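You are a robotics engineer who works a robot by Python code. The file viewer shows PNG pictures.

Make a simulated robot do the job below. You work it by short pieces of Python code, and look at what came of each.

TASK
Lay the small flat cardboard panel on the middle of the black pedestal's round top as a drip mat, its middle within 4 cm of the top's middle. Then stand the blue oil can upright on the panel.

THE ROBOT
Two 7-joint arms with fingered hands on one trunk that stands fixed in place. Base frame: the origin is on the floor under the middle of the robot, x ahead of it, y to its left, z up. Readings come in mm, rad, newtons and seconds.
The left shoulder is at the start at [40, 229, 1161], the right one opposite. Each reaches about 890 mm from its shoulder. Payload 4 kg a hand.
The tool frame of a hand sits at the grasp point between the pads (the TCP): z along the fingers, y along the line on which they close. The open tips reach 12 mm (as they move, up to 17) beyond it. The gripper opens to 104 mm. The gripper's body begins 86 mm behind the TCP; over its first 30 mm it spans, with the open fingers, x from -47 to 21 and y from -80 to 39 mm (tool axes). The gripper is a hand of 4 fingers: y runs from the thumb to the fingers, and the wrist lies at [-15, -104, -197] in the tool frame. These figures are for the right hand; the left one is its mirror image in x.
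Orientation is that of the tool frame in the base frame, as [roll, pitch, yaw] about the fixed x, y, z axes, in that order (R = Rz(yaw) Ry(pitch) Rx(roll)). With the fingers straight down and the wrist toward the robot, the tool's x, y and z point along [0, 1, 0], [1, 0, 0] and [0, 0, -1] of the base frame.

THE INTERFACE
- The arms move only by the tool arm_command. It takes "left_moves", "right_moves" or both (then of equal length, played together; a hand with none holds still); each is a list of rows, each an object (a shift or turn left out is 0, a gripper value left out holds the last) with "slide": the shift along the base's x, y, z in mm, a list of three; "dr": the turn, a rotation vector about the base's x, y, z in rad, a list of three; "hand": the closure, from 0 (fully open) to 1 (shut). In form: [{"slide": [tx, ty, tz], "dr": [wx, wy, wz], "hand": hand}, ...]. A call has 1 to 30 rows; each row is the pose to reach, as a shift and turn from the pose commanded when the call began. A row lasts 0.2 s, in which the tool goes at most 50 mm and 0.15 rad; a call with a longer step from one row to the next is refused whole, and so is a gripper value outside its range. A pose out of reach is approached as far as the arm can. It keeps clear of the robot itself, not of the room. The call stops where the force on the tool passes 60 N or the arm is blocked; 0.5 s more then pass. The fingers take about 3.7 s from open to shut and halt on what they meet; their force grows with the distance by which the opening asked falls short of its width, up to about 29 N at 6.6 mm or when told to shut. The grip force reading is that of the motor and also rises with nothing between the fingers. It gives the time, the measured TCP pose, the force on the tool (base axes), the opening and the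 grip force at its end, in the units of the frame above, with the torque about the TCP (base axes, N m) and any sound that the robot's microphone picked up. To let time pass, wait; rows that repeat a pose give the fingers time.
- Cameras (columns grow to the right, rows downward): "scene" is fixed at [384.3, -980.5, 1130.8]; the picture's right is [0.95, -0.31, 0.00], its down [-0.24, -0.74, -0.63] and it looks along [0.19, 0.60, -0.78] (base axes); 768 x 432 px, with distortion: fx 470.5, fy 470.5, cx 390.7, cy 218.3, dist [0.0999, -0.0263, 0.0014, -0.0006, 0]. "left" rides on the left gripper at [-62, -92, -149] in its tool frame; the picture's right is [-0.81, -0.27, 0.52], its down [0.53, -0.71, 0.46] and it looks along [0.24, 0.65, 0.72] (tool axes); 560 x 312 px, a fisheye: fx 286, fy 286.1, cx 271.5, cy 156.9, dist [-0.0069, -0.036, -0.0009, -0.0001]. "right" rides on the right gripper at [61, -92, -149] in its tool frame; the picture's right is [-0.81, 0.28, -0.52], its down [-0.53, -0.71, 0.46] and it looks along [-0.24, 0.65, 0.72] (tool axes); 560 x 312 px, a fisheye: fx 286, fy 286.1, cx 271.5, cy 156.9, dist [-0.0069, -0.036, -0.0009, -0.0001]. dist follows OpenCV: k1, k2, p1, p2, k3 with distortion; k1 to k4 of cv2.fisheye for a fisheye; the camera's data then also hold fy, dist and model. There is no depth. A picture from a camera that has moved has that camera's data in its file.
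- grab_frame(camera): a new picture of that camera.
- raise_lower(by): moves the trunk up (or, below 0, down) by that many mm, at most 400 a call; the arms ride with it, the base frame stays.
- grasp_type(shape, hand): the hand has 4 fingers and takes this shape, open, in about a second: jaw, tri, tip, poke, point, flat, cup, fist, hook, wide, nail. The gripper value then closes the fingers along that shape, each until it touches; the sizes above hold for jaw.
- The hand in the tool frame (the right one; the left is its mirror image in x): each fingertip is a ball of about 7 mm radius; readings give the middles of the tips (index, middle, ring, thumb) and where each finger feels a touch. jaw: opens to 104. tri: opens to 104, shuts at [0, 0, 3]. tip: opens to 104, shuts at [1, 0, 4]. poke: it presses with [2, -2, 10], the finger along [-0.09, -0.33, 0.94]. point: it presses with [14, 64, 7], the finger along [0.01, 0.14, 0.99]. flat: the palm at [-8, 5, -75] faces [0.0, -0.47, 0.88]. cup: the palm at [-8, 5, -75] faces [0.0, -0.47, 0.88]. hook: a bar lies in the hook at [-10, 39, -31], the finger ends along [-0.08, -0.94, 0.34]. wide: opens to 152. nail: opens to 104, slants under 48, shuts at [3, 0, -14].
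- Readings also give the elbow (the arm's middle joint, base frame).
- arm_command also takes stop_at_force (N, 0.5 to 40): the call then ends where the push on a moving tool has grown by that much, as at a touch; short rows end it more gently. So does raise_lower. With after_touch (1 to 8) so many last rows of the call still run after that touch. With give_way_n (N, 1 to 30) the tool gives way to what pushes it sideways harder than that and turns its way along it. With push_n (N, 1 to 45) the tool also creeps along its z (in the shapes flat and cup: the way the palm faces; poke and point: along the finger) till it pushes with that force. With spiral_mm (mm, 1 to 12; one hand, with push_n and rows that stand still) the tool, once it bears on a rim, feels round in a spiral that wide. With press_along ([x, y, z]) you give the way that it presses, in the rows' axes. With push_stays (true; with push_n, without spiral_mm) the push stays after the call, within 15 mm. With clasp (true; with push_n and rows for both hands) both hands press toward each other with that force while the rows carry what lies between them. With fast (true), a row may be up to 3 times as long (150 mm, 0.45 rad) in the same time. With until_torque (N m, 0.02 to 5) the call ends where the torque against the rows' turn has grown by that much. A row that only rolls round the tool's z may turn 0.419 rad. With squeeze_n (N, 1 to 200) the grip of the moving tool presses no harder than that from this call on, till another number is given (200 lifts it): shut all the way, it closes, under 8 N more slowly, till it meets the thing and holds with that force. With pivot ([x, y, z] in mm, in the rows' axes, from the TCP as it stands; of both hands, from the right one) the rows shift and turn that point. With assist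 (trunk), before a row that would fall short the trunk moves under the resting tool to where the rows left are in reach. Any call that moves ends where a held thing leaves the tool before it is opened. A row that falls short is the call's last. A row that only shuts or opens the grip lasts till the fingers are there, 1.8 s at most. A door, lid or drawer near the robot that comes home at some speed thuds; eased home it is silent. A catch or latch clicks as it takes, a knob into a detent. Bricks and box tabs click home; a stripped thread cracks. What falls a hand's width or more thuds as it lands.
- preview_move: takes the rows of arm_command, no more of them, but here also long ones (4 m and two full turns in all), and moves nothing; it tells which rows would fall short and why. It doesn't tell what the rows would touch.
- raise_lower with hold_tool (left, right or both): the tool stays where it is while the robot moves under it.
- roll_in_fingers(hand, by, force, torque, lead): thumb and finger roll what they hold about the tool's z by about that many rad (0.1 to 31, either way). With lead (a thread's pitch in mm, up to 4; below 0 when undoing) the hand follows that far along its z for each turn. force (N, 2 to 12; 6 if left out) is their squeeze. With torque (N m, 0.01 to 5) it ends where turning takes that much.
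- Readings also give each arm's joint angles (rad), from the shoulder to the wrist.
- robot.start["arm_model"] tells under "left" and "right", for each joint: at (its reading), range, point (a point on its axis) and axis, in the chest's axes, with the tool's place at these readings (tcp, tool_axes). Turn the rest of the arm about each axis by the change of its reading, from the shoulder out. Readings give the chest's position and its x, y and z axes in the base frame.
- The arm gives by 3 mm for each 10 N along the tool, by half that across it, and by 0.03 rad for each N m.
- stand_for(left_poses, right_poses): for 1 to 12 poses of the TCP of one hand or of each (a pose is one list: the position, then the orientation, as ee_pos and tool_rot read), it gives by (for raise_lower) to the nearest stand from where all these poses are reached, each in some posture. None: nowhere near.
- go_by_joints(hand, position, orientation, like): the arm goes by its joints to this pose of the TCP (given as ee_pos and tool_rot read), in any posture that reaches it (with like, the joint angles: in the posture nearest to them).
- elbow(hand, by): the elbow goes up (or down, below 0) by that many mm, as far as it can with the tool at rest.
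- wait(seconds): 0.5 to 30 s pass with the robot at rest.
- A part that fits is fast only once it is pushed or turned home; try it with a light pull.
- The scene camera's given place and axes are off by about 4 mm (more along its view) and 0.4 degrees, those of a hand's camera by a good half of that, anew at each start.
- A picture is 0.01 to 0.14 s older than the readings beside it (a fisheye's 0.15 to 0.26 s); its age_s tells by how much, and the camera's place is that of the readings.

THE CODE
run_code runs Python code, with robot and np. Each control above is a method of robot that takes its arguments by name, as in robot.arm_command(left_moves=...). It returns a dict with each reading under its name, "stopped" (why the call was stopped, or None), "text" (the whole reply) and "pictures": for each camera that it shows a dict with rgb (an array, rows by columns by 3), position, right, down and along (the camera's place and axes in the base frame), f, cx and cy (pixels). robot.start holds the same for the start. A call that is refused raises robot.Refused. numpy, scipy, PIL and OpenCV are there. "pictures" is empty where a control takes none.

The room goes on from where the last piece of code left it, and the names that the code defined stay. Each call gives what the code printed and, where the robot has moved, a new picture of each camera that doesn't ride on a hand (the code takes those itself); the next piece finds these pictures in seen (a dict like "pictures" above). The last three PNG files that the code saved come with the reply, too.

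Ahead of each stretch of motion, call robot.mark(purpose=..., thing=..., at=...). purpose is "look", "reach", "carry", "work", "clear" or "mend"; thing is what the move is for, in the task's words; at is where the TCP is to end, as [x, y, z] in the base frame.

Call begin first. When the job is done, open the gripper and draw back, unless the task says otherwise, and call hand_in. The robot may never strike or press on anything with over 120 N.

Request:
begin()

```text
The code runs in /workdir/runs/start0.
clock: 0.0
left_ee_pos: [380.1, -46.0, 561.6]
left_tool_rot: [-3.141, -0.001, 1.572]
left_force: [0.4, -0.2, 0.0]
left_moment: [0.04, 0.0, 0.0]
left_gripper_width: 103.6
left_grip_force: 0.0
left_shape: jaw
left_fingertips: [[-6.2, 58.0, 3.0], [11.2, 59.4, 3.9], [27.8, 60.2, 0.2], [0.6, -58.8, 1.7]]
left_joint angles: [0.485, 0.19, -1.529, 1.492, -0.171, -1.299, 1.578]
left_elbow: [203.8, 265.0, 855.7]
right_ee_pos: [352.0, -504.0, 599.7]
right_tool_rot: [-3.141, 0.002, 1.57]
right_force: [-0.2, -0.3, -0.1]
right_moment: [0.02, -0.03, 0.03]
right_gripper_width: 103.9
right_grip_force: 0.0
right_shape: jaw
right_fingertips: [[6.2, 58.3, 2.9], [-11.5, 58.9, 3.7], [-27.9, 59.1, 0.0], [-0.4, -59.0, 1.7]]
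right_joint angles: [-0.499, 0.881, 0.037, 1.602, 0.88, -0.463, 0.002]
right_elbow: [-39.3, -495.0, 957.8]
trunk travel left (down, up): [-367.0, 140.0]
chest position: [16.1, 0.1, 1161.0]
chest axes: [[0.9999, 0.0, -0.0132], [0.0, 1.0, 0.0], [0.0132, 0.0, 0.9999]]
at 0 s; pictures: scene
```

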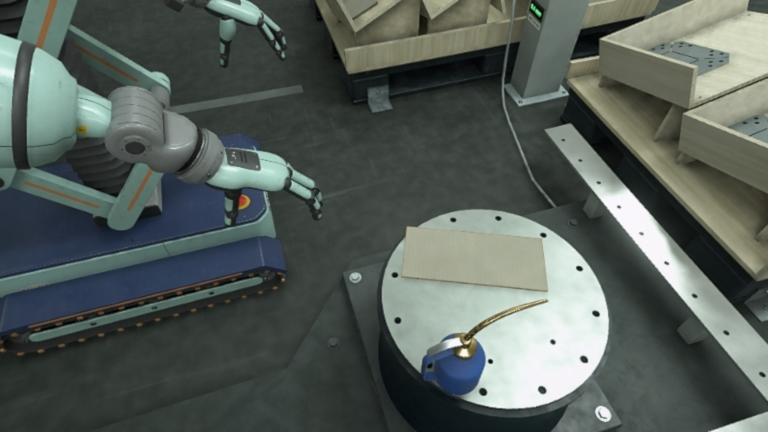

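```python
from PIL import Image
import cv2, json
print(robot.start.keys())
def save(p,name,s=2):
    im=Image.fromarray(p['rgb']); im=im.resize((im.width*s,im.height*s),Image.LANCZOS); im.save(name)
P0={}
for c in ['scene','left','right']:
    r=robot.grab_frame(camera=c)
    P0[c]=r['pictures'][c]
    print({k:v for k,v in P0[c].items() if k!='rgb'})
    save(P0[c],c+'0.png')
print(robot.start['arm_model'])
```

```text
dict_keys(['stopped', 'text', 'clock', 'left_ee_pos', 'left_tool_rot', 'left_force', 'left_moment', 'left_gripper_width', 'left_grip_force', 'left_shape', 'left_fingertips', 'left_joint angles', 'left_elbow', 'right_ee_pos', 'right_tool_rot', 'right_force', 'right_moment', 'right_gripper_width', 'right_grip_force', 'right_shape', 'right_fingertips', 'right_joint angles', 'right_elbow', 'trunk travel left (down, up)', 'chest position', 'chest axes', 'pictures', 'arm_model'])
{'position': array([ 384.3, -980.5, 1130.8]), 'right': array([ 0.9514, -0.3079,  0.    ]), 'down': array([-0.2401, -0.742 , -0.6259]), 'along': array([ 0.1927,  0.5955, -0.7799]), 'f': 470.5, 'cx': 390.7, 'cy': 218.3, 'fy': 470.5, 'dist': array([ 0.0999, -0.0263,  0.0014, -0.0006,  0.    ]), 'model': 'radial', 'age_s': 0.065}
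{'position': array([ 287.8, -109. ,  710.6]), 'right': array([-0.2748, -0.8112, -0.5162]), 'down': array([-0.7141,  0.5318, -0.4555]), 'along': array([ 0.644 ,  0.2434, -0.7254]), 'f': 286.0, 'cx': 271.5, 'cy': 156.9, 'fy': 286.1, 'dist': array([-0.0069, -0.036 , -0.0009, -0.0001]), 'model': 'fisheye', 'age_s': 0.194}
{'position': array([ 262.2, -442.1,  748.4]), 'right': array([ 0.2759, -0.8108,  0.5163]), 'down': array([-0.7149, -0.5321, -0.4537]), 'along': array([ 0.6425, -0.2439, -0.7264]), 'f': 286.0, 'cx': 271.5, 'cy': 156.9, 'fy': 286.1, 'dist': array([-0.0069, -0.036 , -0.0009, -0.0001]), 'model': 'fisheye', 'age_s': 0.237}
{'left': {'at': [0.48503, 0.19024, -1.52926, 1.49156, -0.17139, -1.29852, 1.57743], 'range': [[-1.15192, 2.96706], [-0.40143, 2.56563], [-2.56563, 2.56563], [0.03491, 2.51327], [-2.86234, 2.86234], [-2.00713, 2.00713], [-3.00197, 3.00197]], 'point': [[24.7, 158.0, 0.7], [24.7, 228.9, 0.7], [73.2, 248.5, -88.5], [190.2, 264.3, -300.9], [220.7, 175.1, -348.3], [255.8, -31.5, -394.2], [290.0, -31.4, -437.3]], 'axis': [[0.0, -1.0, 0.0], [0.8784, 0.0, 0.4779], [-0.4692, -0.1891, 0.8626], [-0.8739, -0.0409, -0.4844], [-0.1636, 0.963, 0.214], [-0.783, 0.0051, -0.6219], [-0.622, -0.0005, 0.783]], 'slides': [False, False, False, False, False, False, False], 'tcp': [365.2, -46.4, -588.7], 'tool_axes': [[-0.0014, 1.0, -0.0005], [0.9997, 0.0015, 0.0255], [0.0255, -0.0005, -0.9997]]}, 'right': {'at': [-0.49899, 0.88122, 0.03665, 1.60221, 0.87877, -0.46234, 0.00175], 'range': [[-1.15192, 2.96706], [-0.40143, 2.56563], [-2.56563, 2.56563], [0.03491, 2.51327], [-2.86234, 2.86234], [-2.00713, 2.00713], [-3.00197, 3.00197]], 'point': [[24.7, -157.9, 0.7], [24.7, -228.9, 0.7], [-6.0, -308.6, -57.4], [-50.4, -495.4, -206.5], [32.9, -518.8, -266.8], [227.2, -518.6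, -357.7], [261.4, -518.6, -400.8]], 'axis': [[0.0, -1.0, 0.0], [-0.8843, 0.0, 0.4669], [-0.2971, -0.7715, -0.5626], [0.3276, -0.6358, 0.6989], [0.9058, 0.001, -0.4237], [0.0021, -1.0, 0.0023], [0.6218, -0.0005, -0.7832]], 'slides': [False, False, False, False, False, False, False], 'tcp': [336.6, -503.7, -552.3], 'tool_axes': [[-0.0008, 1.0, -0.0012], [0.9997, 0.0008, 0.0252], [0.0252, -0.0012, -0.9997]]}}
at 0 s; pictures: scene0.png, left0.png, right0.png
```

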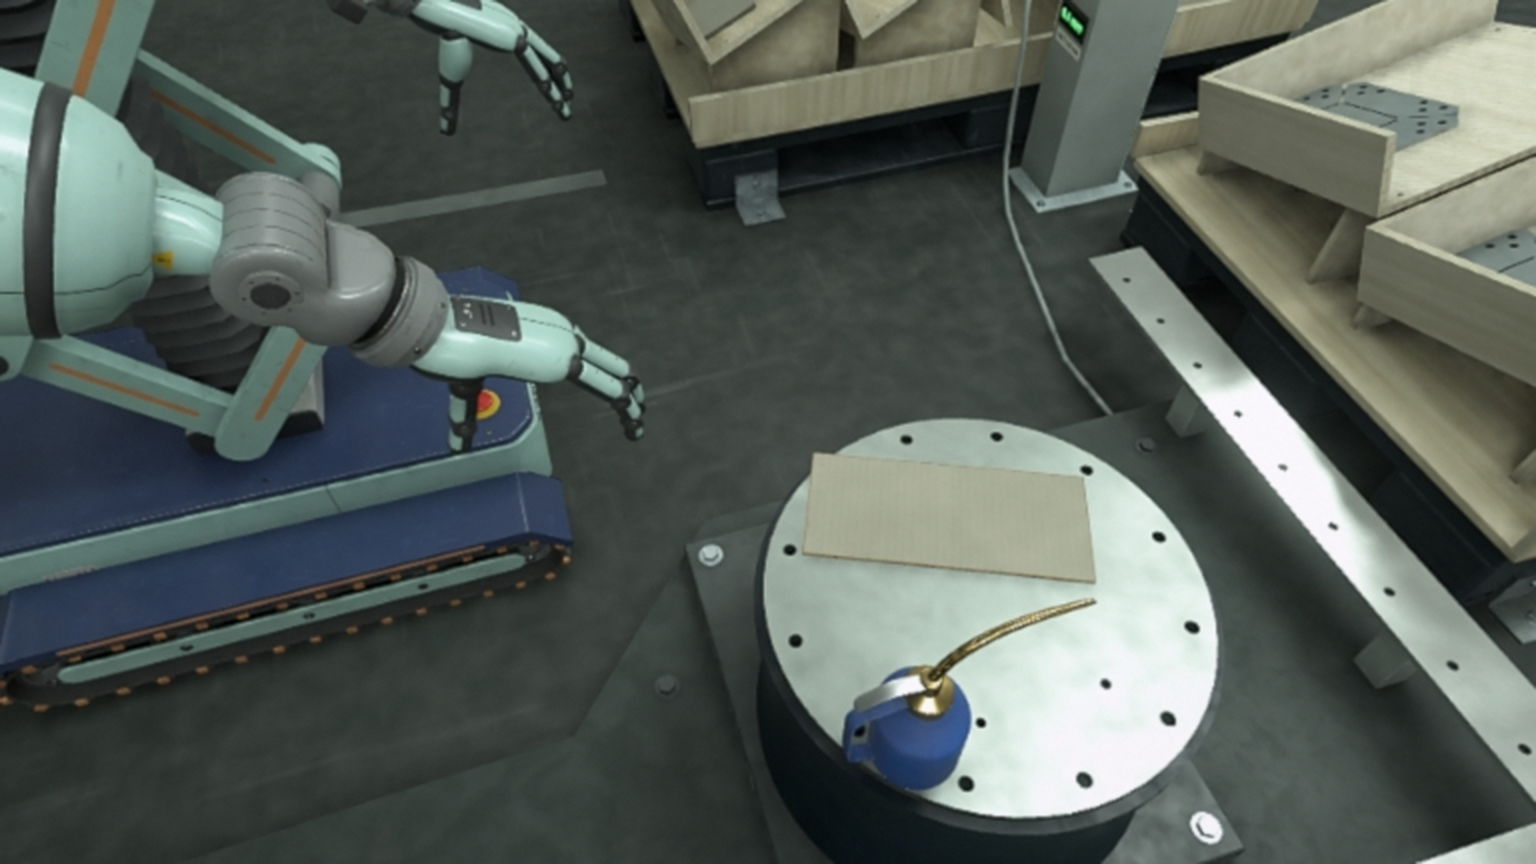

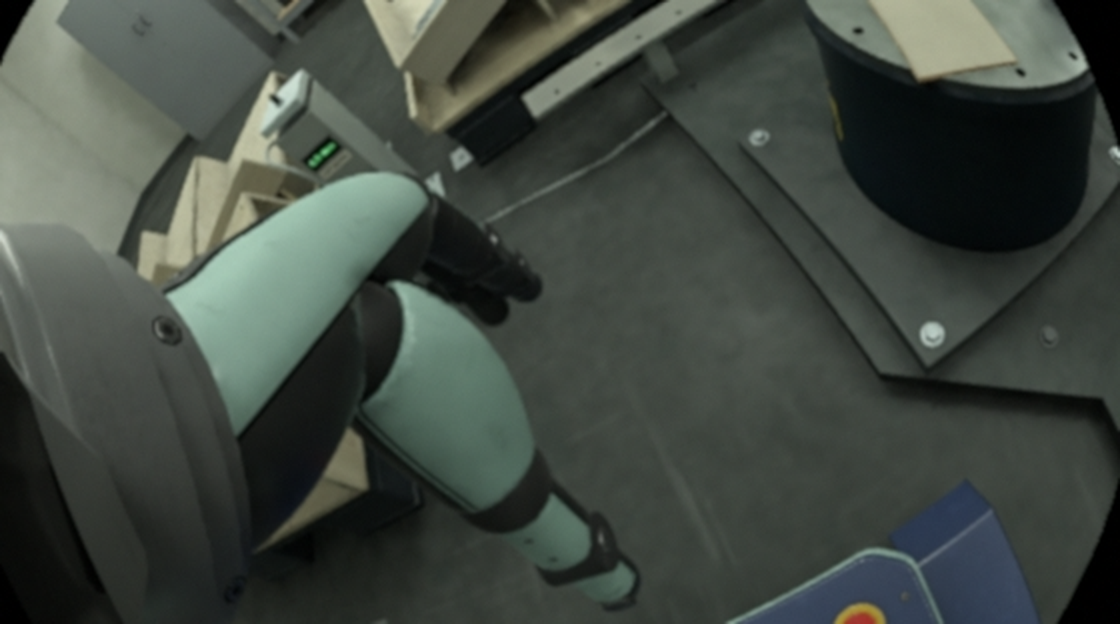

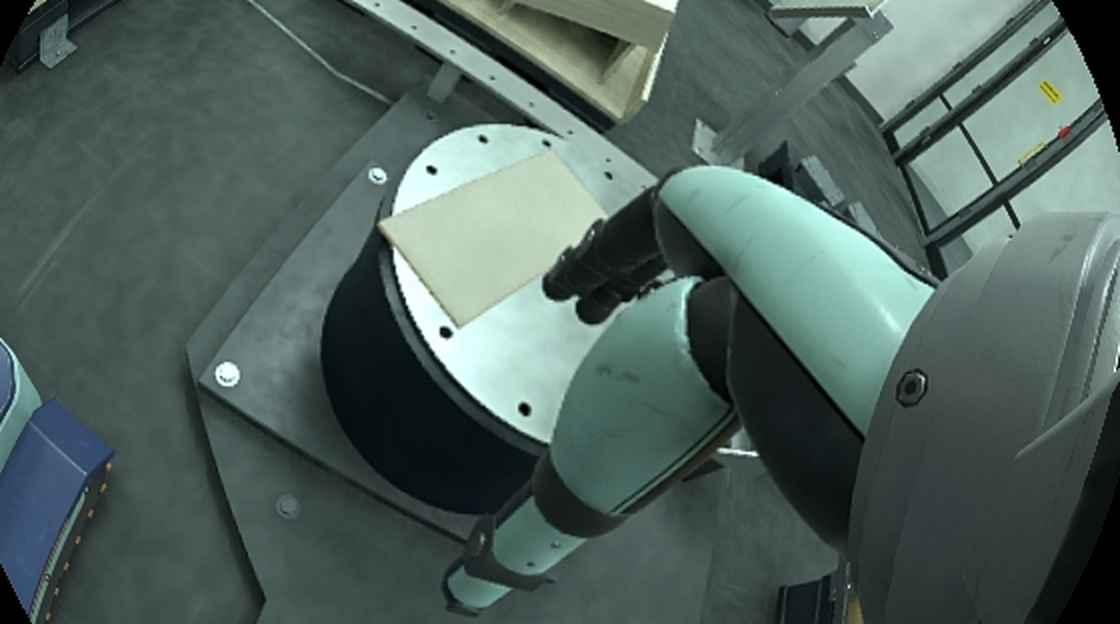

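```python
def crop(p,box,name,s=6,grid=True):
    x0,y0,x1,y1=box
    a=p['rgb'][y0:y1,x0:x1]
    im=cv2.resize(a,None,fx=s,fy=s,interpolation=cv2.INTER_CUBIC).copy()
    if grid:
        for x in range((x0//10+1)*10,x1,10):
            X=int((x-x0+0.5)*s); cv2.line(im,(X,0),(X,8),(255,0,0),1)
            if x%20==0: cv2.putText(im,str(x),(X-12,22),0,0.4,(255,0,0),1)
        for y in range((y0//10+1)*10,y1,10):
            Y=int((y-y0+0.5)*s); cv2.line(im,(0,Y),(8,Y),(255,0,0),1)
            if y%20==0: cv2.putText(im,str(y),(10,Y+4),0,0.4,(255,0,0),1)
    Image.fromarray(im).save(name)
crop(P0['scene'],(370,200,620,420),'a.png',5)
crop(P0['right'],(170,50,330,230),'b.png',6)
crop(P0['left'],(400,0,560,100),'c.png',7)
```

```text
at 0 s; pictures: a.png, b.png, c.png
```

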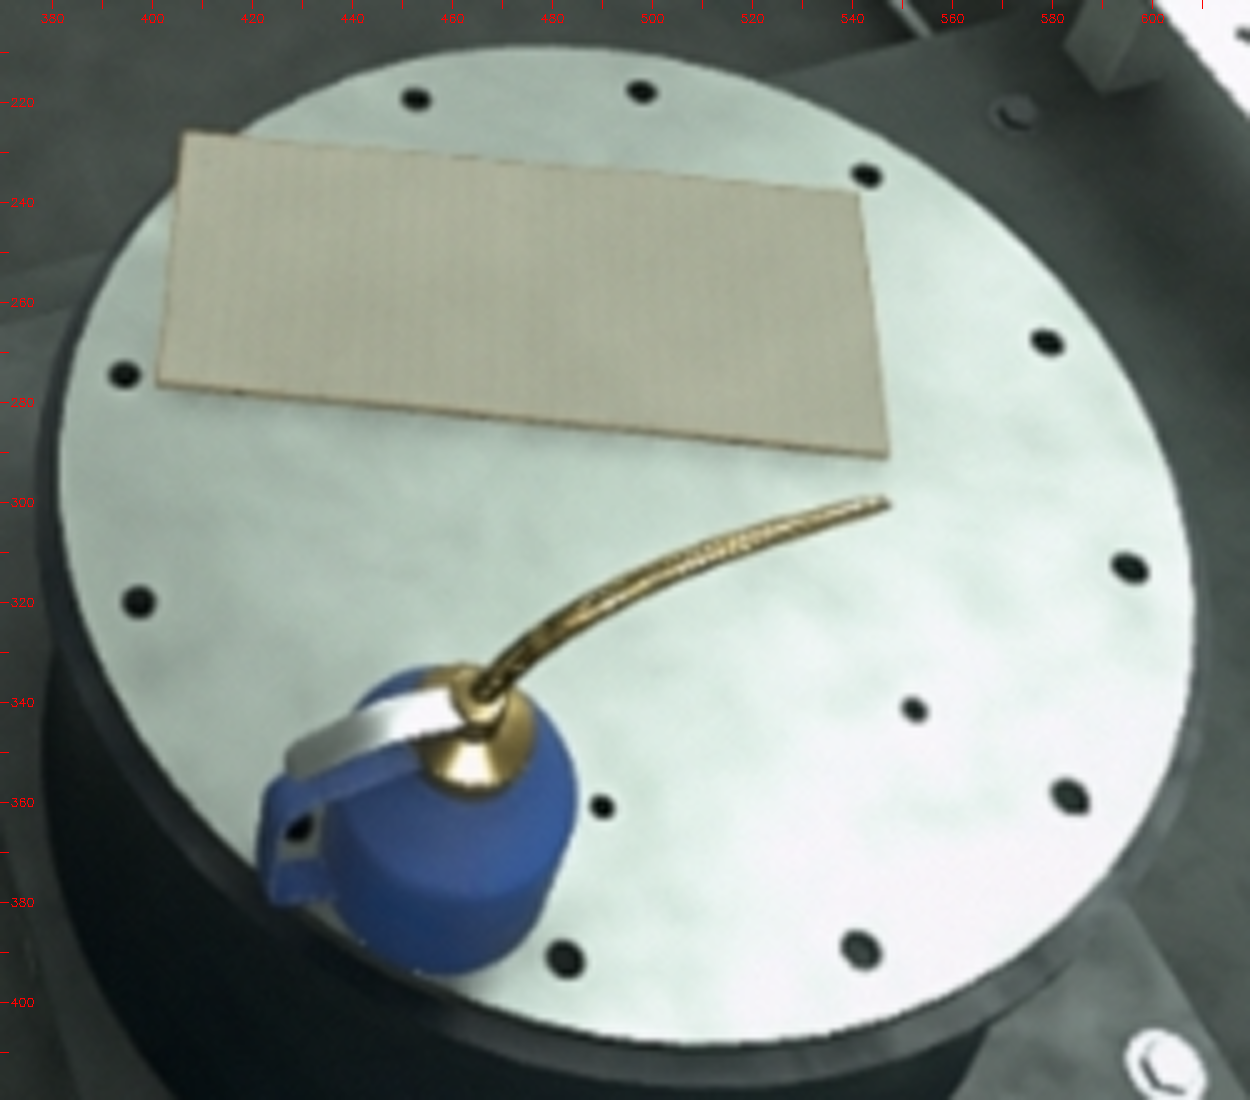

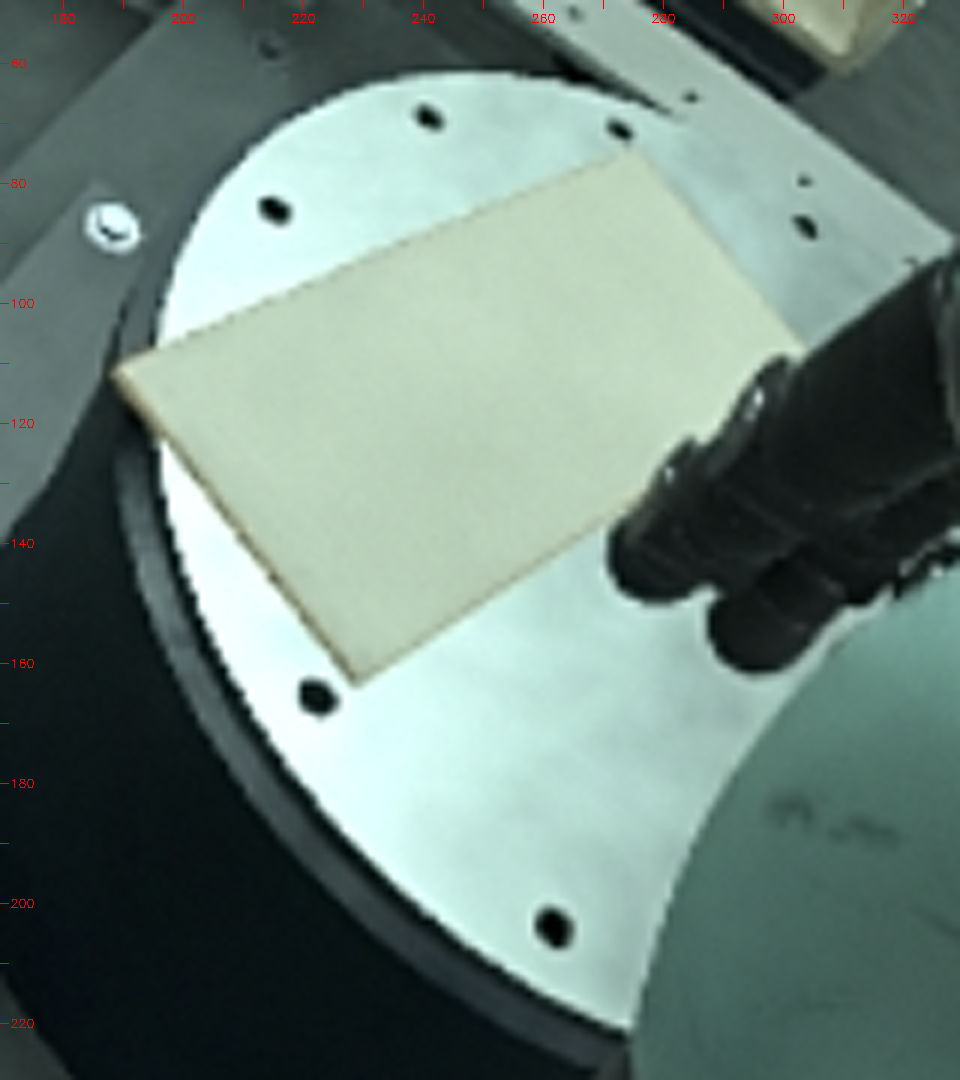

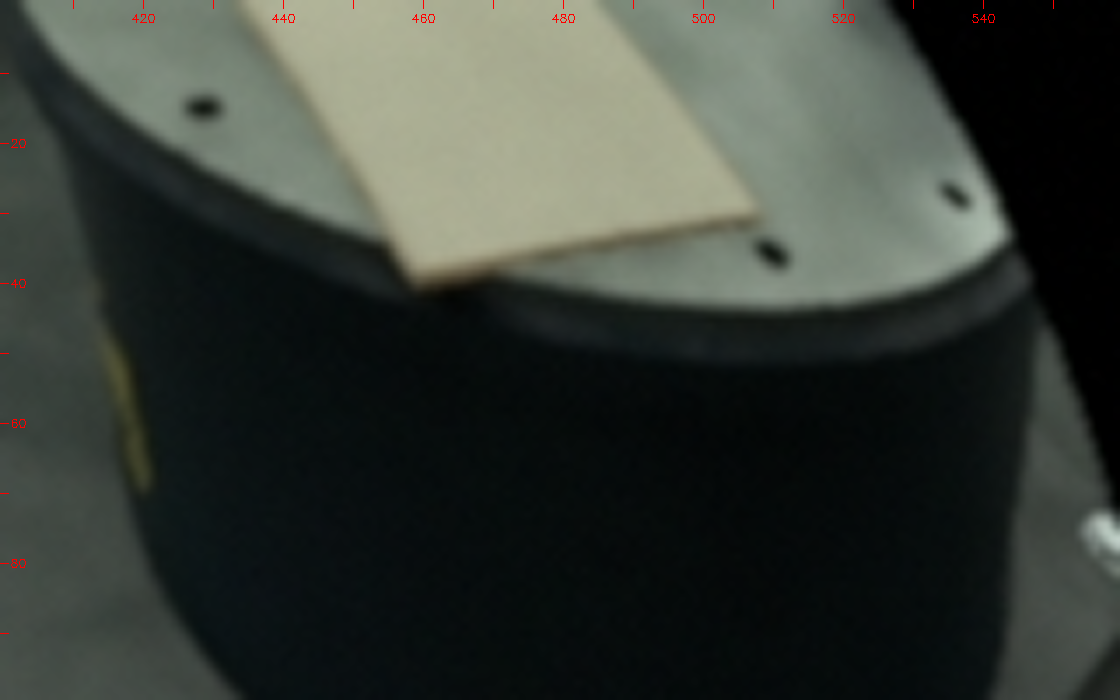

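```python
from scipy.spatial.transform import Rotation as Rot
from scipy.optimize import least_squares
np.set_printoptions(precision=1,suppress=True,linewidth=160)
def K(p): return np.array([[p['f'],0,p['cx']],[0,p.get('fy',p['f']),p['cy']],[0,0,1.]])
def Rc(p): return np.array([p['right'],p['down'],p['along']],float).T
def ray(p,uv):
    a=np.array([[uv]],float)
    if p['model']=='fisheye': n=cv2.fisheye.undistortPoints(a,K(p),np.array(p['dist'],float))[0,0]
    else: n=cv2.undistortPoints(a,K(p),np.array(p['dist'],float))[0,0]
    d=Rc(p)@np.array([n[0],n[1],1]); return np.array(p['position'],float),d/np.linalg.norm(d)
def proj(p,X):
    X=np.atleast_2d(X).astype(float); c=(X-p['position'])@Rc(p)
    if p['model']=='fisheye': return cv2.fisheye.projectPoints(c[None],np.zeros(3),np.zeros(3),K(p),np.array(p['dist'],float))[0][0]
    return cv2.projectPoints(c,np.zeros(3),np.zeros(3),K(p),np.array(p['dist'],float))[0][:,0]
def onz(p,uv,z):
    o,d=ray(p,uv); return o+d*(z-o[2])/d[2]
def tri(*rs):
    A=np.zeros((3,3));b=np.zeros(3)
    for o,d in rs:
        M=np.eye(3)-np.outer(d,d);A+=M;b+=M@o
    X=np.linalg.solve(A,b); return X,np.array([np.linalg.norm(np.cross(X-o,d)) for o,d in rs])
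def uc(box,s): return lambda x,y:(box[0]+(x+.5)/s-.5,box[1]+(y+.5)/s-.5)
S=uc((370,200),5);R_=uc((170,50),6);L=uc((400,0),7)
pts={'h1':(S(415,99),R_(274,210),L(203,106)),'h2':(S(641,91),R_(428,117),None),'h3':(S(866,175),R_(620,129),None),'h4':(S(1046,342),R_(805,226),None),
'h11':(S(124,374),R_(317,697),L(771,253)),'h10':(S(139,602),R_(553,928),L(954,195)),
'cA':(S(184,130),R_(113,370),L(413,281)),'cB':(S(858,192),R_(637,148),None),'cD':(S(158,381),R_(359,682),L(760,213))}
for k,v in pts.items():
    rs=[ray(P0[c],u) for c,u in zip(['scene','right','left'],v) if u]
    print(k,*tri(*rs), tri(*rs[:2])[0])
```

```text
h1 [ 708.5 -412.3  336.2] [4.5 5.5 2.8] [ 712.8 -408.7  329. ]
h2 [ 808.2 -434.3  328.7] [4. 4.] [ 808.2 -434.3  328.7]
h3 [ 877.8 -504.2  329. ] [4.5 4.5] [ 877.8 -504.2  329. ]
h4 [ 903.8 -599.2  327.9] [4.3 4.3] [ 903.8 -599.2  327.9]
h11 [ 545.9 -506.3  335.2] [3.8 4.7 2.5] [ 548.1 -504.1  328.7]
h10 [ 521.  -600.9  334.1] [3.7 4.7 3.1] [ 522.7 -599.5  327.5]
cA [ 606.4 -400.8  337.9] [2.9 4.  2. ] [ 609.5 -397.5  331.7]
cB [ 867.4 -513.9  333.2] [4.3 4.3] [ 867.4 -513.9  333.2]
cD [ 556.6 -515.3  338.3] [3.7 4.9 2.7] [ 559.3 -513.   331.3]
at 0 s; pictures: none, as the robot has not moved
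```

```python
crop(P0['scene'],(210,170,340,240),'a.png',9)
crop(P0['scene'],(200,10,310,80),'b.png',9)
crop(P0['scene'],(410,290,560,405),'c.png',8)
```

```text
at 0 s; pictures: a.png, b.png, c.png
```

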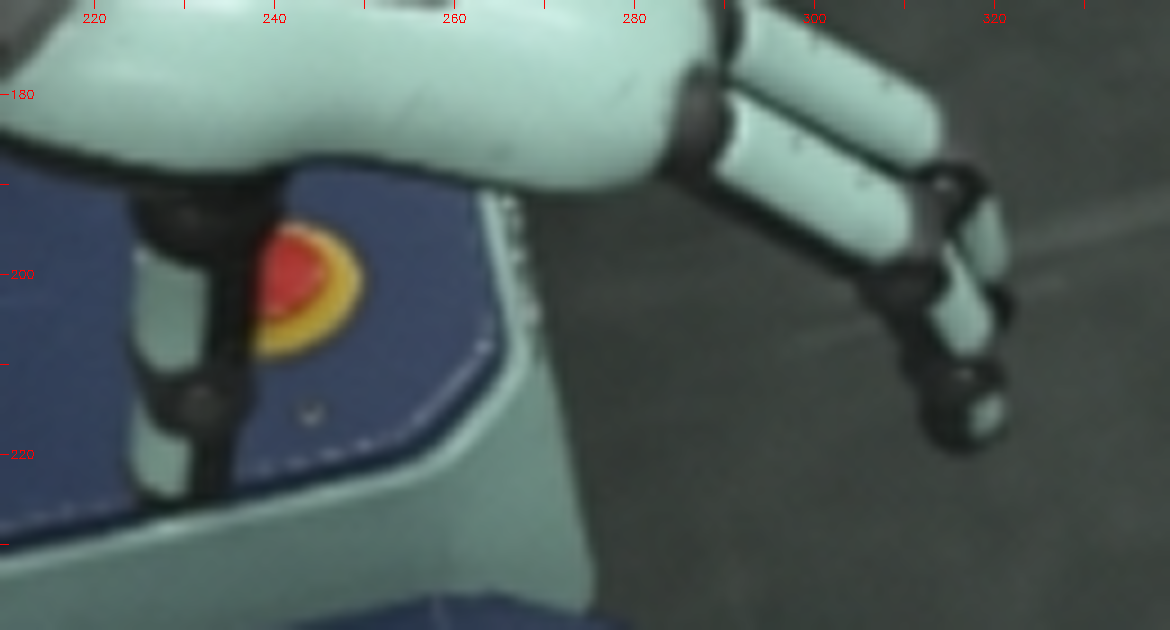

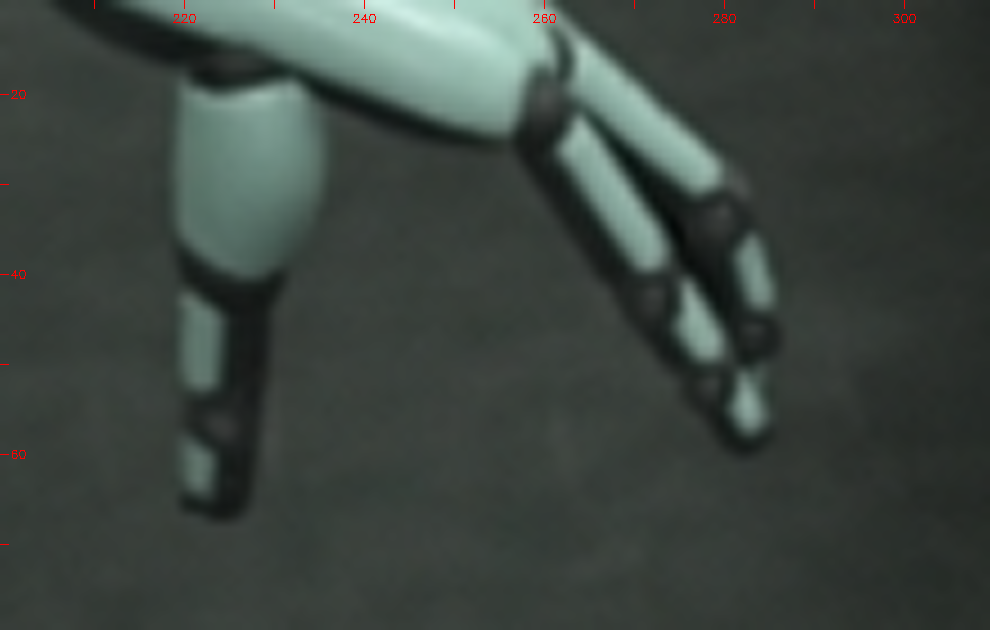

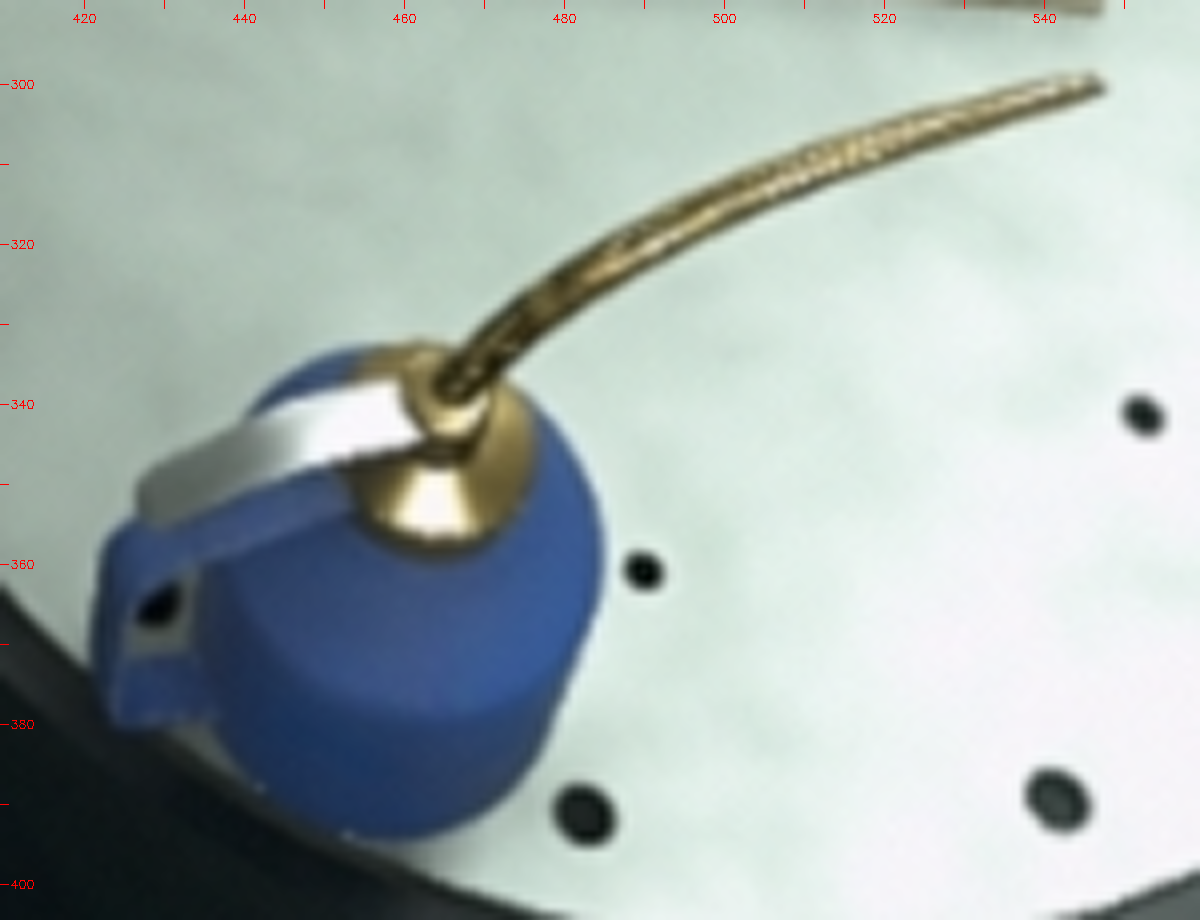

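```python
st=robot.start
def Rt(r,h): return Rot.from_euler('xyz',r[h+'_tool_rot']).as_matrix()
def tips(r,h): return np.array(r[h+'_ee_pos'])+np.array(r[h+'_fingertips'])@Rt(r,h).T
for h in ['left','right']:
    print(h,proj(P0['scene'],tips(st,h)).round(1).tolist(),proj(P0[h],tips(st,h)).round(1).tolist())
hs={1:S(415,99),2:S(641,91),3:S(866,175),4:S(1046,342),5:S(1129,567),6:S(1070,796),7:S(860,949),8:S(565,959),10:S(139,602),11:S(124,374)}
hr={1:R_(274,210),2:R_(428,117),3:R_(620,129),4:R_(805,226),11:R_(317,697),10:R_(553,928)}
hl={1:L(203,106),11:L(771,253),10:L(954,195)}
H=uc((0,0),2)
free={'cA':dict(zip(['scene','right','left'],pts['cA'])),'cB':dict(zip(['scene','right'],pts['cB'])),'cD':dict(zip(['scene','right','left'],pts['cD'])),
 'b1':{'scene':H(709,554),'right':H(227,374),'left':H(932,334)},'b2':{'scene':H(666,685),'right':H(288,506),'left':H(1049,336)},
 'b3':{'right':R_(113,227),'left':H(759,137)},'b4':{'scene':S(1014,113),'right':R_(272,47)}}
def adj(p,v):
    q=dict(p);R=Rot.from_rotvec(v[3:]).as_matrix()@Rc(p)
    q['position']=np.array(p['position'])+v[:3];q['right'],q['down'],q['along']=R.T;return q
cams=['scene','right','left']
def hole(m,i): a=m[4]-(i-1)*np.pi/6; return np.array([m[0]+m[3]*np.cos(a),m[1]+m[3]*np.sin(a),m[2]])
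A9=uc((210,170),9);B9=uc((200,10),9)
known=[('scene',tips(st,'right')[2],A9(960,417),1.5),('scene',tips(st,'left')[0],B9(745,428),1.5),('scene',tips(st,'left')[3],B9(222,494),1.5),
 ('right',tips(st,'right')[0],R_(657,555),2),('right',tips(st,'right')[1],R_(757,627),2),('left',tips(st,'left')[0],H(526,285),2),('left',tips(st,'left')[1],H(493,309),2)]
def res(x):
    C={c:adj(P0[c],x[6*i:6*i+6]) for i,c in enumerate(cams)};m=x[18:23];r=[]
    for c,hh in zip(cams,[hs,hr,hl]):
        for i,u in hh.items(): r+=list((proj(C[c],hole(m,i))[0]-u)/.35)
    for j,(k,v) in enumerate(free.items()):
        for c,u in v.items(): r+=list((proj(C[c],x[23+3*j:26+3*j])[0]-u)/.6)
    for c,X,u,s in known: r+=list((proj(C[c],X)[0]-u)/s)
    for i,(sp,sr) in enumerate([(4,.006),(2.5,.005),(2.5,.005)]):
        r+=list(x[6*i:6*i+3]/sp)+list(x[6*i+3:6*i+6]/sr)
    return np.array(r)
x0=np.r_[np.zeros(18),712,-600,330,190,np.pi/2,np.concatenate([tri(*[ray(P0[c],u) for c,u in v.items()])[0] for v in free.values()])]
so=least_squares(res,x0,x_scale='jac');x=so.x
print(so.cost,len(so.fun));print(x[:18].reshape(3,6)*[1,1,1,57.3,57.3,57.3]);print(x[18:22],np.degrees(x[22]));print(dict(zip(free,x[23:].reshape(-1,3))))
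print('sd',np.sqrt(np.diag(np.linalg.inv(so.jac.T@so.jac)))[18:22])
print(so.fun[-32:])
C0={c:adj(P0[c],x[6*i:6*i+6]) for i,c in enumerate(cams)}; xcal=x.copy()
zt=x[20]
cs=np.array([onz(C0['scene'],u,zt+3) for u in [S(184,130),S(858,192),S(888,453),S(158,381)]]);print(cs,cs.mean(0),[np.linalg.norm(cs[i]-cs[i-1]) for i in range(4)])
for u in [S(60,470),S(540,45),S(1195,620),S(720,1043),S(720,1087),S(37,490)]:
    X=onz(C0['scene'],u,zt);print(X,np.linalg.norm(X[:2]-x[18:20]))
```

```text
left [[279.6, 55.8], [278.9, 51.6], [277.5, 45.7], [221.8, 62.5]] [[259.9, 146.8], [242.6, 158.0], [223.7, 166.1], [301.8, 296.7]]
right [[308.2, 198.3], [311.1, 207.1], [313.3, 213.6], [227.6, 219.8]] [[281.6, 147.2], [299.3, 159.4], [318.2, 168.0], [238.0, 299.5]]
7.191273189665461 106
[[-2.1  2.9  0.2  0.1 -0.2  0.2]
 [-2.7 -2.4  0.8 -0.2  0.1 -0.1]
 [-1.8  2.7  1.1  0.1  0.2  0. ]]
[ 706.8 -600.1  335.7  188.7] 90.03142272609747
{'cA': array([ 604.1, -400. ,  337.9]), 'cB': array([ 859.8, -515.3,  340.3]), 'cD': array([ 554.1, -514.6,  338.9]), 'b1': array([ 494.8, -324.2,   72.9]), 'b2': array([ 400.2, -469.5,   44.9]), 'b3': array([ 909.5, -324.6,   73.2]), 'b4': array([1150.7, -319.3,   45.9])}
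sd [2.1 1.5 2.2 0.8]
[-0.7 -0.2 -0.5  0.1 -0.3 -0.5 -0.1  0.3  0.4  0.4 -0.1  0.3 -0.5 -0.1 -0.5  0.7  0.1  0.2 -0.5  0.5 -1.1 -1.   0.3 -0.6  0.3 -0.3 -0.7  1.1  0.4  0.3  0.9
  0. ]
[[ 604.8 -399.2  338.7]
 [ 860.7 -514.5  338.7]
 [ 809.7 -627.9  338.7]
 [ 554.3 -514.4  338.7]] [ 707.4 -514.   338.7] [np.float64(125.8277314501326), np.float64(280.64535507095115), np.float64(124.33215351494769), np.float64(279.3918415860526)]
[ 506.5 -538.9  335.7] 209.40895481397405
[ 770.5 -399.4  335.7] 210.48710038935496
[ 880.4 -719.2  335.7] 210.55364428952723
[ 648.8 -802.2  335.7] 210.2872436065571
[ 642.4 -814.1  335.7] 223.5052901338153
[ 495.6 -544.5  335.7] 218.3463020562661
at 0 s; pictures: none, as the robot has not moved
```

```python
Cs=C0['scene'];Q=uc((410,290),8)
bot=[Q(250,775),Q(300,817),Q(350,835),Q(400,841),Q(450,832),Q(500,803),Q(535,765)]
top=[Q(262,632),Q(320,685),Q(420,714),Q(500,700),Q(560,655),Q(604,550),Q(590,482),Q(550,418),Q(300,365),Q(255,405)]
def res(v):
    r=[np.linalg.norm(onz(Cs,u,zt+1)[:2]-v[:2])-v[2] for u in bot]+[np.linalg.norm(onz(Cs,u,zt+v[3])[:2]-v[:2])-v[2] for u in top]
    return r
so=least_squares(res,[600,-740,40,80]);print(so.x,so.fun);can=so.x
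def axis_h(u,c=None):
    c=can[:2] if c is None else c
    X,e=tri(ray(Cs,u),(np.r_[c,0],np.array([0,0,1.])));return X[2]-zt,e
print('cap rim',axis_h(Q(436,446)),'nut top',axis_h(Q(447,402)),'spout root',axis_h(Q(455,385)))
for az in [-10,-5,0,5,10]:
    a=np.radians(az);e=np.array([np.cos(a),np.sin(a),0]);n=np.array([-e[1],e[0],0]);c=np.r_[can[:2],zt]
    out=[]
    for nm,u in [('tip',Q(1100,85)),('mid',Q(750,190)),('lev_end',Q(148,505)),('lev_mid',Q(290,435)),('lev_root',Q(405,410)),('h_root',Q(340,490)),('h_top',Q(125,560)),('h_bot',Q(105,695)),('h_botroot',Q(205,688))]:
        o,d=ray(Cs,u);X=o+d*((c-o)@n)/(d@n);out.append((nm,round((X-c)@e),round(X[2]-zt)))
    print(az,out)
```

```text
[ 583.5 -721.    37.9   70.2] [-0.5  0.1 -0.2  0.1  0.2  0.3  0.8  0.2  0.4 -0.2 -0.4 -0.8  0.2 -0.1 -0.3  0.2 -0.1]
cap rim (np.float64(106.65997427228655), array([0.4, 0.4])) nut top (np.float64(125.89888151012627), array([0.3, 0.3])) spout root (np.float64(133.63987137820175), array([0.6, 0.6]))
-10 [('tip', 101, 223), ('mid', 45, 198), ('lev_end', -54, 95), ('lev_mid', -29, 119), ('lev_root', -7, 124), ('h_root', -16, 90), ('h_top', -57, 70), ('h_bot', -58, -1), ('h_botroot', -36, -5)]
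-5 [('tip', 110, 204), ('mid', 48, 190), ('lev_end', -56, 107), ('lev_mid', -30, 125), ('lev_root', -8, 126), ('h_root', -17, 94), ('h_top', -59, 83), ('h_bot', -60, 13), ('h_botroot', -37, 4)]
0 [('tip', 122, 181), ('mid', 52, 179), ('lev_end', -59, 120), ('lev_mid', -32, 132), ('lev_root', -8, 127), ('h_root', -18, 98), ('h_top', -62, 97), ('h_bot', -62, 29), ('h_botroot', -39, 14)]
5 [('tip', 137, 152), ('mid', 57, 167), ('lev_end', -62, 134), ('lev_mid', -34, 140), ('lev_root', -9, 129), ('h_root', -19, 103), ('h_top', -65, 112), ('h_bot', -66, 46), ('h_botroot', -42, 25)]
10 [('tip', 159, 115), ('mid', 64, 153), ('lev_end', -66, 150), ('lev_mid', -36, 148), ('lev_root', -9, 131), ('h_root', -21, 108), ('h_top', -70, 130), ('h_bot', -70, 65), ('h_botroot', -45, 38)]
at 0 s; pictures: none, as the robot has not moved
```

```python
def in_tool(p,u,r,h,xt):
    R=Rt(r,h);t=np.array(r[h+'_ee_pos']);o,d=ray(p,u);o=R.T@(o-t);d=R.T@d
    return o+d*(xt-o[0])/d[0]
for nm,u in [('MCP',B9(548,105)),('PIP',B9(655,300)),('DIP',B9(708,390)),('palm1',B9(510,142)),('palm2',B9(420,135)),('palm3',B9(325,100)),('thumbbase',B9(240,80)),('thenar',B9(325,180)),('thenar2',B9(285,275)),('thIP',B9(222,420))]:
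    print(nm,in_tool(Cs,u,st,'left',-8),in_tool(Cs,u,st,'left',0))
for nm,u in [('MCP',A9(698,120)),('PIP',A9(905,290)),('palm1',A9(660,175)),('palm2',A9(560,192)),('palm3',A9(330,160)),('thumbbase',A9(210,190))]:
    print(nm,in_tool(Cs,u,st,'right',-35))
def Rside(psi,th):
    psi,th=np.radians([psi,th]);z=np.array([np.cos(psi)*np.cos(th),np.sin(psi)*np.cos(th),-np.sin(th)]);y=np.array([np.sin(psi),-np.cos(psi),0]);return np.c_[np.cross(y,z),y,z]
def Rdown(az,tilt=0):
    az,t=np.radians([az,tilt]);e=np.array([np.cos(az),np.sin(az),0]);y=e*np.cos(t)+np.array([0,0,np.sin(t)]);z=e*np.sin(t)-np.array([0,0,np.cos(t)]);return np.c_[np.cross(y,z),y,z]
def pose(p,R): return [float(v) for v in list(p)+list(Rot.from_matrix(R).as_euler('xyz'))]
def sf(ps):
    r=robot.stand_for(right_poses=ps);return r.get('by'),r['text']
e=np.array([np.cos(np.radians(-24)),np.sin(np.radians(-24)),0])
for off in [0,30,50,60,70]:
    print(off,sf([pose(np.array([707,-514,348])-off*e,Rdown(-24)),pose(np.array([707,-600,348])-off*e,Rdown(-24))]))
for psi in [-40,-20,0,20,40]:
    print(psi,[ (th,sf([pose([583,-721,385],Rside(psi,th))])[0],sf([pose([707,-600,388],Rside(psi,th))])[0]) for th in [20,35,50,65,80]])
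```

```text
MCP [ -8.   32.3 -79.8] [  0.   32.6 -75.6]
PIP [ -8.   45.6 -32.5] [  0.   46.  -27.8]
DIP [-8. 53. -9.] [ 0.  53.5 -4.1]
palm1 [ -8.   22.6 -73. ] [  0.   22.8 -68.7]
palm2 [ -8.    4.5 -77.2] [  0.    4.5 -73. ]
palm3 [ -8.  -12.7 -87.4] [  0.  -12.8 -83.2]
thumbbase [ -8.  -28.4 -94. ] [  0.  -28.7 -89.8]
thenar [ -8.  -17.2 -70.4] [  0.  -17.4 -66. ]
thenar2 [ -8.  -30.9 -50.7] [  0.  -31.2 -46.2]
thIP [ -8.  -52.9 -19.6] [  0.  -53.4 -14.8]
MCP [-35.   31.7 -84.9]
PIP [-35.   55.5 -39.5]
palm1 [-35.   24.6 -75.6]
palm2 [-35.   10.5 -76.6]
palm3 [-35.  -17.9 -92.5]
thumbbase [-35.  -34.2 -91.6]
0 (None, 'by: None')
30 (None, 'by: None')
50 (None, 'by: None')
60 (None, 'by: None')
70 (None, 'by: None')
-40 [(20, None, None), (35, None, None), (50, None, None), (65, None, None), (80, None, None)]
-20 [(20, None, None), (35, None, None), (50, None, None), (65, None, None), (80, None, None)]
0 [(20, None, None), (35, None, None), (50, None, None), (65, None, None), (80, None, None)]
20 [(20, None, None), (35, None, None), (50, None, None), (65, None, None), (80, None, None)]
40 [(20, None, None), (35, None, None), (50, None, None), (65, None, None), (80, None, None)]
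at 0 s; pictures: scene
```

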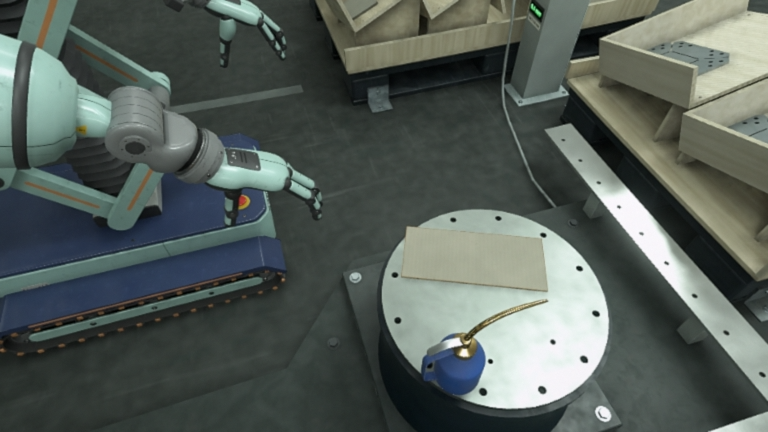

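```python
print(sf([pose([352,-504,600],Rdown(0))]))
for p in [[450,-500,450],[500,-500,350],[550,-480,350],[600,-480,350],[650,-490,350],[650,-575,350]]:
    print(p,[sf([pose(p,Rdown(-24,t))])[0] for t in [0,15,30,45]])
def row_to(p,R,r,h='right',**k):
    return dict(slide=[float(v) for v in np.array(p)-r[h+'_ee_pos']],dr=[float(v) for v in Rot.from_matrix(R@Rt(r,h).T).as_rotvec()],**k)
for p,R in [([650,-490,350],Rdown(-24)),([650,-575,350],Rdown(-24,30)),([583,-721,385],Rside(-10,40)),([707,-600,385],Rside(0,40))]:
    print(robot.preview_move(right_moves=[row_to(p,R,st)])['text'])
```

```text
(0.0, 'by: 0.0')
[450, -500, 450] [-200.0, -200.0, -200.0, -200.0]
[500, -500, 350] [-300.0, -300.0, -300.0, -300.0]
[550, -480, 350] [-300.0, -300.0, -300.0, -300.0]
[600, -480, 350] [-300.0, -300.0, -300.0, -300.0]
[650, -490, 350] [None, -300.0, -300.0, None]
[650, -575, 350] [None, None, None, None]
right hand would fall short: row 1 (row 1: the arm is stretched; short by 192.0 mm and 0.209 rad; the last pose is in reach with the trunk moved by -300.0 mm; with assist the robot looks for a place from which the rows are in reach)
right fingertips at the last pose, as now bent (base frame): [[705.0, -508.0, 348.0], [699.0, -524.0, 347.0], [692.0, -539.0, 351.0], [595.0, -466.0, 349.0]]
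right hand would fall short: row 1 (row 1: the arm is stretched; short by 209.0 mm and 0.349 rad; the last pose is in reach with the trunk moved by -300.0 mm; with assist the robot looks for a place from which the rows are in reach)
right fingertips at the last pose, as now bent (base frame): [[699.0, -590.0, 377.0], [694.0, -606.0, 377.0], [685.0, -621.0, 380.0], [604.0, -554.0, 320.0]]
right hand would fall short: row 1 (row 1: the arm is stretched; short by 207.0 mm and 1.012 rad; the last pose is in reach with the trunk moved by -300.0 mm; with assist the robot looks for a place from which the rows are in reach)
right fingertips at the last pose, as now bent (base frame): [[578.0, -779.0, 389.0], [568.0, -778.0, 375.0], [555.0, -776.0, 365.0], [594.0, -663.0, 384.0]]
right hand would fall short: row 1 (row 1: the arm is stretched; short by 234.0 mm and 0.96 rad; the last pose is in reach with the trunk moved by -350.0 mm; with assist the robot looks for a place from which the rows are in reach)
right fingertips at the last pose, as now bent (base frame): [[713.0, -658.0, 389.0], [702.0, -659.0, 375.0], [688.0, -659.0, 365.0], [708.0, -541.0, 384.0]]
at 0 s; pictures: scene
```

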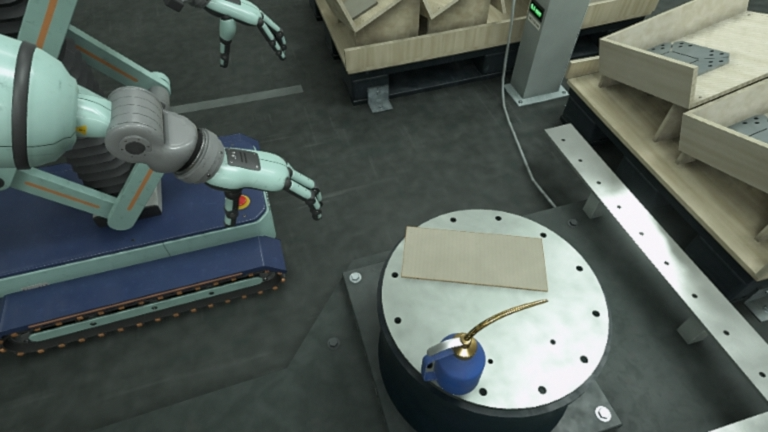

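```python
print('estop',tri(ray(Cs,A9(285,268)),ray(C0['left'],H(860,628))))
print('fender',tri(ray(Cs,H(573,535)),ray(C0['right'],H(112,450))),tri(ray(Cs,H(560,478)),ray(C0['left'],H(992,508))))
for u in [H(520,290),H(480,268),H(535,410)]: print([onz(Cs,u,z) for z in (200,250,300)])
for u in [H(730,622),H(868,550),H(915,565)]: print([onz(C0['left'],u,z) for z in (200,250,300)])
AM=st['arm_model']['right']
def fk(q,cp,ca):
    R=np.eye(3);t=np.zeros(3);P=[]
    for i in range(7):
        p=np.array(AM['point'][i]);Ri=Rot.from_rotvec(np.array(AM['axis'][i])*(q[i]-AM['at'][i])).as_matrix()
        P.append(R@p+t);t=R@(p-Ri@p)+t;R=R@Ri
    A=np.array(ca).T
    return cp+A@(R@AM['tcp']+t),A@R@np.array(AM['tool_axes']).T,[cp+A@p for p in P]
print(fk(st['right_joint angles'],np.array(st['chest position']),st['chest axes']))
best=0
for q4 in np.linspace(.035,1,12):
    q=list(AM['at']);q[3]=q4;P=fk(q,np.zeros(3),np.eye(3))[2];print(round(q4,2),round(np.linalg.norm(P[5]-P[1])),end='; ')
```

```text
estop (array([262.1, -92. , 206.9]), array([1.6, 1.6]))
fender (array([ 329.3, -258.3,   96.4]), array([2.8, 2.8])) (array([ 309.6, -240.3,  196.4]), array([26.1, 26.1]))
[array([337.7, 109.4, 200. ]), array([340.1,  51. , 250. ]), array([342.5,  -7.4, 300. ])]
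[array([289.6, 173.3, 200. ]), array([294.6, 111.5, 250. ]), array([299.6,  49.7, 300. ])]
[array([ 323.5, -124. ,  200. ]), array([ 326.6, -169.8,  250. ]), array([ 329.8, -215.6,  300. ])]
[array([321.8,   8.1, 200. ]), array([318.3,  -3.1, 250. ]), array([314.8, -14.2, 300. ])]
[array([ 319.6, -125.9,  200. ]), array([ 316.3, -124. ,  250. ]), array([ 313. , -122.1,  300. ])]
[array([ 283.7, -156.4,  200. ]), array([ 283.9, -151.5,  250. ]), array([ 284.1, -146.6,  300. ])]
(array([ 345.3, -503.6,  604.3]), array([[ 0.,  1.,  0.],
       [ 1., -0.,  0.],
       [ 0.,  0., -1.]]), [array([  40.8, -157.8, 1161.4]), array([  40.8, -228.8, 1161.4]), array([   9.3, -308.5, 1103.7]), array([ -37. , -495.3,  955.1]), array([  45.4, -518.7,  893.8]), array([ 238.5, -518.6,  800.3]), array([ 272.1, -518.6,  756.8])])
0.04 661; 0.12 662; 0.21 663; 0.3 662; 0.39 659; 0.47 656; 0.56 651; 0.65 645; 0.74 638; 0.82 629; 0.91 619; 1.0 608;
at 0 s; pictures: none, as the robot has not moved
```

```python
Rp=Rdown(-24,15)
pc=cs.mean(0); mid=np.array([xcal[18],xcal[19],zt])
tipoff=np.array([-5,59,3.5])
touch=np.r_[(pc-15*e)[:2],zt+3+7]-Rp@tipoff
print(touch)
robot.mark(purpose="reach",thing="cardboard panel",at=[float(v) for v in touch])
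r=robot.raise_lower(by=-150);print(r['stopped'],r['right_ee_pos'],r['left_ee_pos'],r['chest position'])
if not r['stopped']:
    r=robot.raise_lower(by=-212,hold_tool='both')
print(r['text'])
P1={c:robot.grab_frame(camera=c)['pictures'][c] for c in cams}; r1=r
save(P1['right'],'a.png');save(P1['left'],'b.png')
```

```text
[ 642.8 -479.8  333.8]
None [352.6, -504.1, 593.0] [380.8, -45.7, 556.0] [14.1, 0.4, 1154.1]
clock: 1.6
left_ee_pos: [381.1, -45.5, 555.8]
left_tool_rot: [-3.141, -0.001, 1.572]
left_force: [0.3, 0.5, -0.3]
left_moment: [-0.01, 0.01, 0.01]
left_gripper_width: 103.6
left_grip_force: 0.1
left_shape: jaw
left_fingertips: [[-6.2, 58.0, 3.0], [11.2, 59.4, 3.9], [27.8, 60.2, 0.2], [0.6, -58.8, 1.7]]
left_joint angles: [0.489, 0.195, -1.524, 1.511, -0.166, -1.312, 1.569]
left_elbow: [202.4, 264.2, 843.8]
left hand out of reach, approached as far as the arm can: row 1
right_ee_pos: [352.4, -503.9, 592.9]
right_tool_rot: [-3.139, 0.002, 1.572]
right_force: [0.4, 0.6, -0.2]
right_moment: [0.0, -0.04, 0.0]
right_gripper_width: 103.9
right_grip_force: 0.0
right_shape: jaw
right_fingertips: [[6.2, 58.3, 2.9], [-11.5, 58.9, 3.7], [-27.9, 59.1, 0.0], [-0.4, -59.0, 1.7]]
right_joint angles: [-0.511, 0.887, 0.052, 1.623, 0.873, -0.476, 0.014]
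right_elbow: [-36.7, -497.4, 946.7]
the left forearm leant on something, up to 14 N
trunk travel left (down, up): [-355.0, 152.0]
chest position: [14.8, -0.0, 1148.2]
chest axes: [[0.9999, 0.0, -0.0133], [0.0, 1.0, 0.0001], [0.0133, -0.0001, 0.9999]]
at 2 s; pictures: scene, a.png, b.png
```

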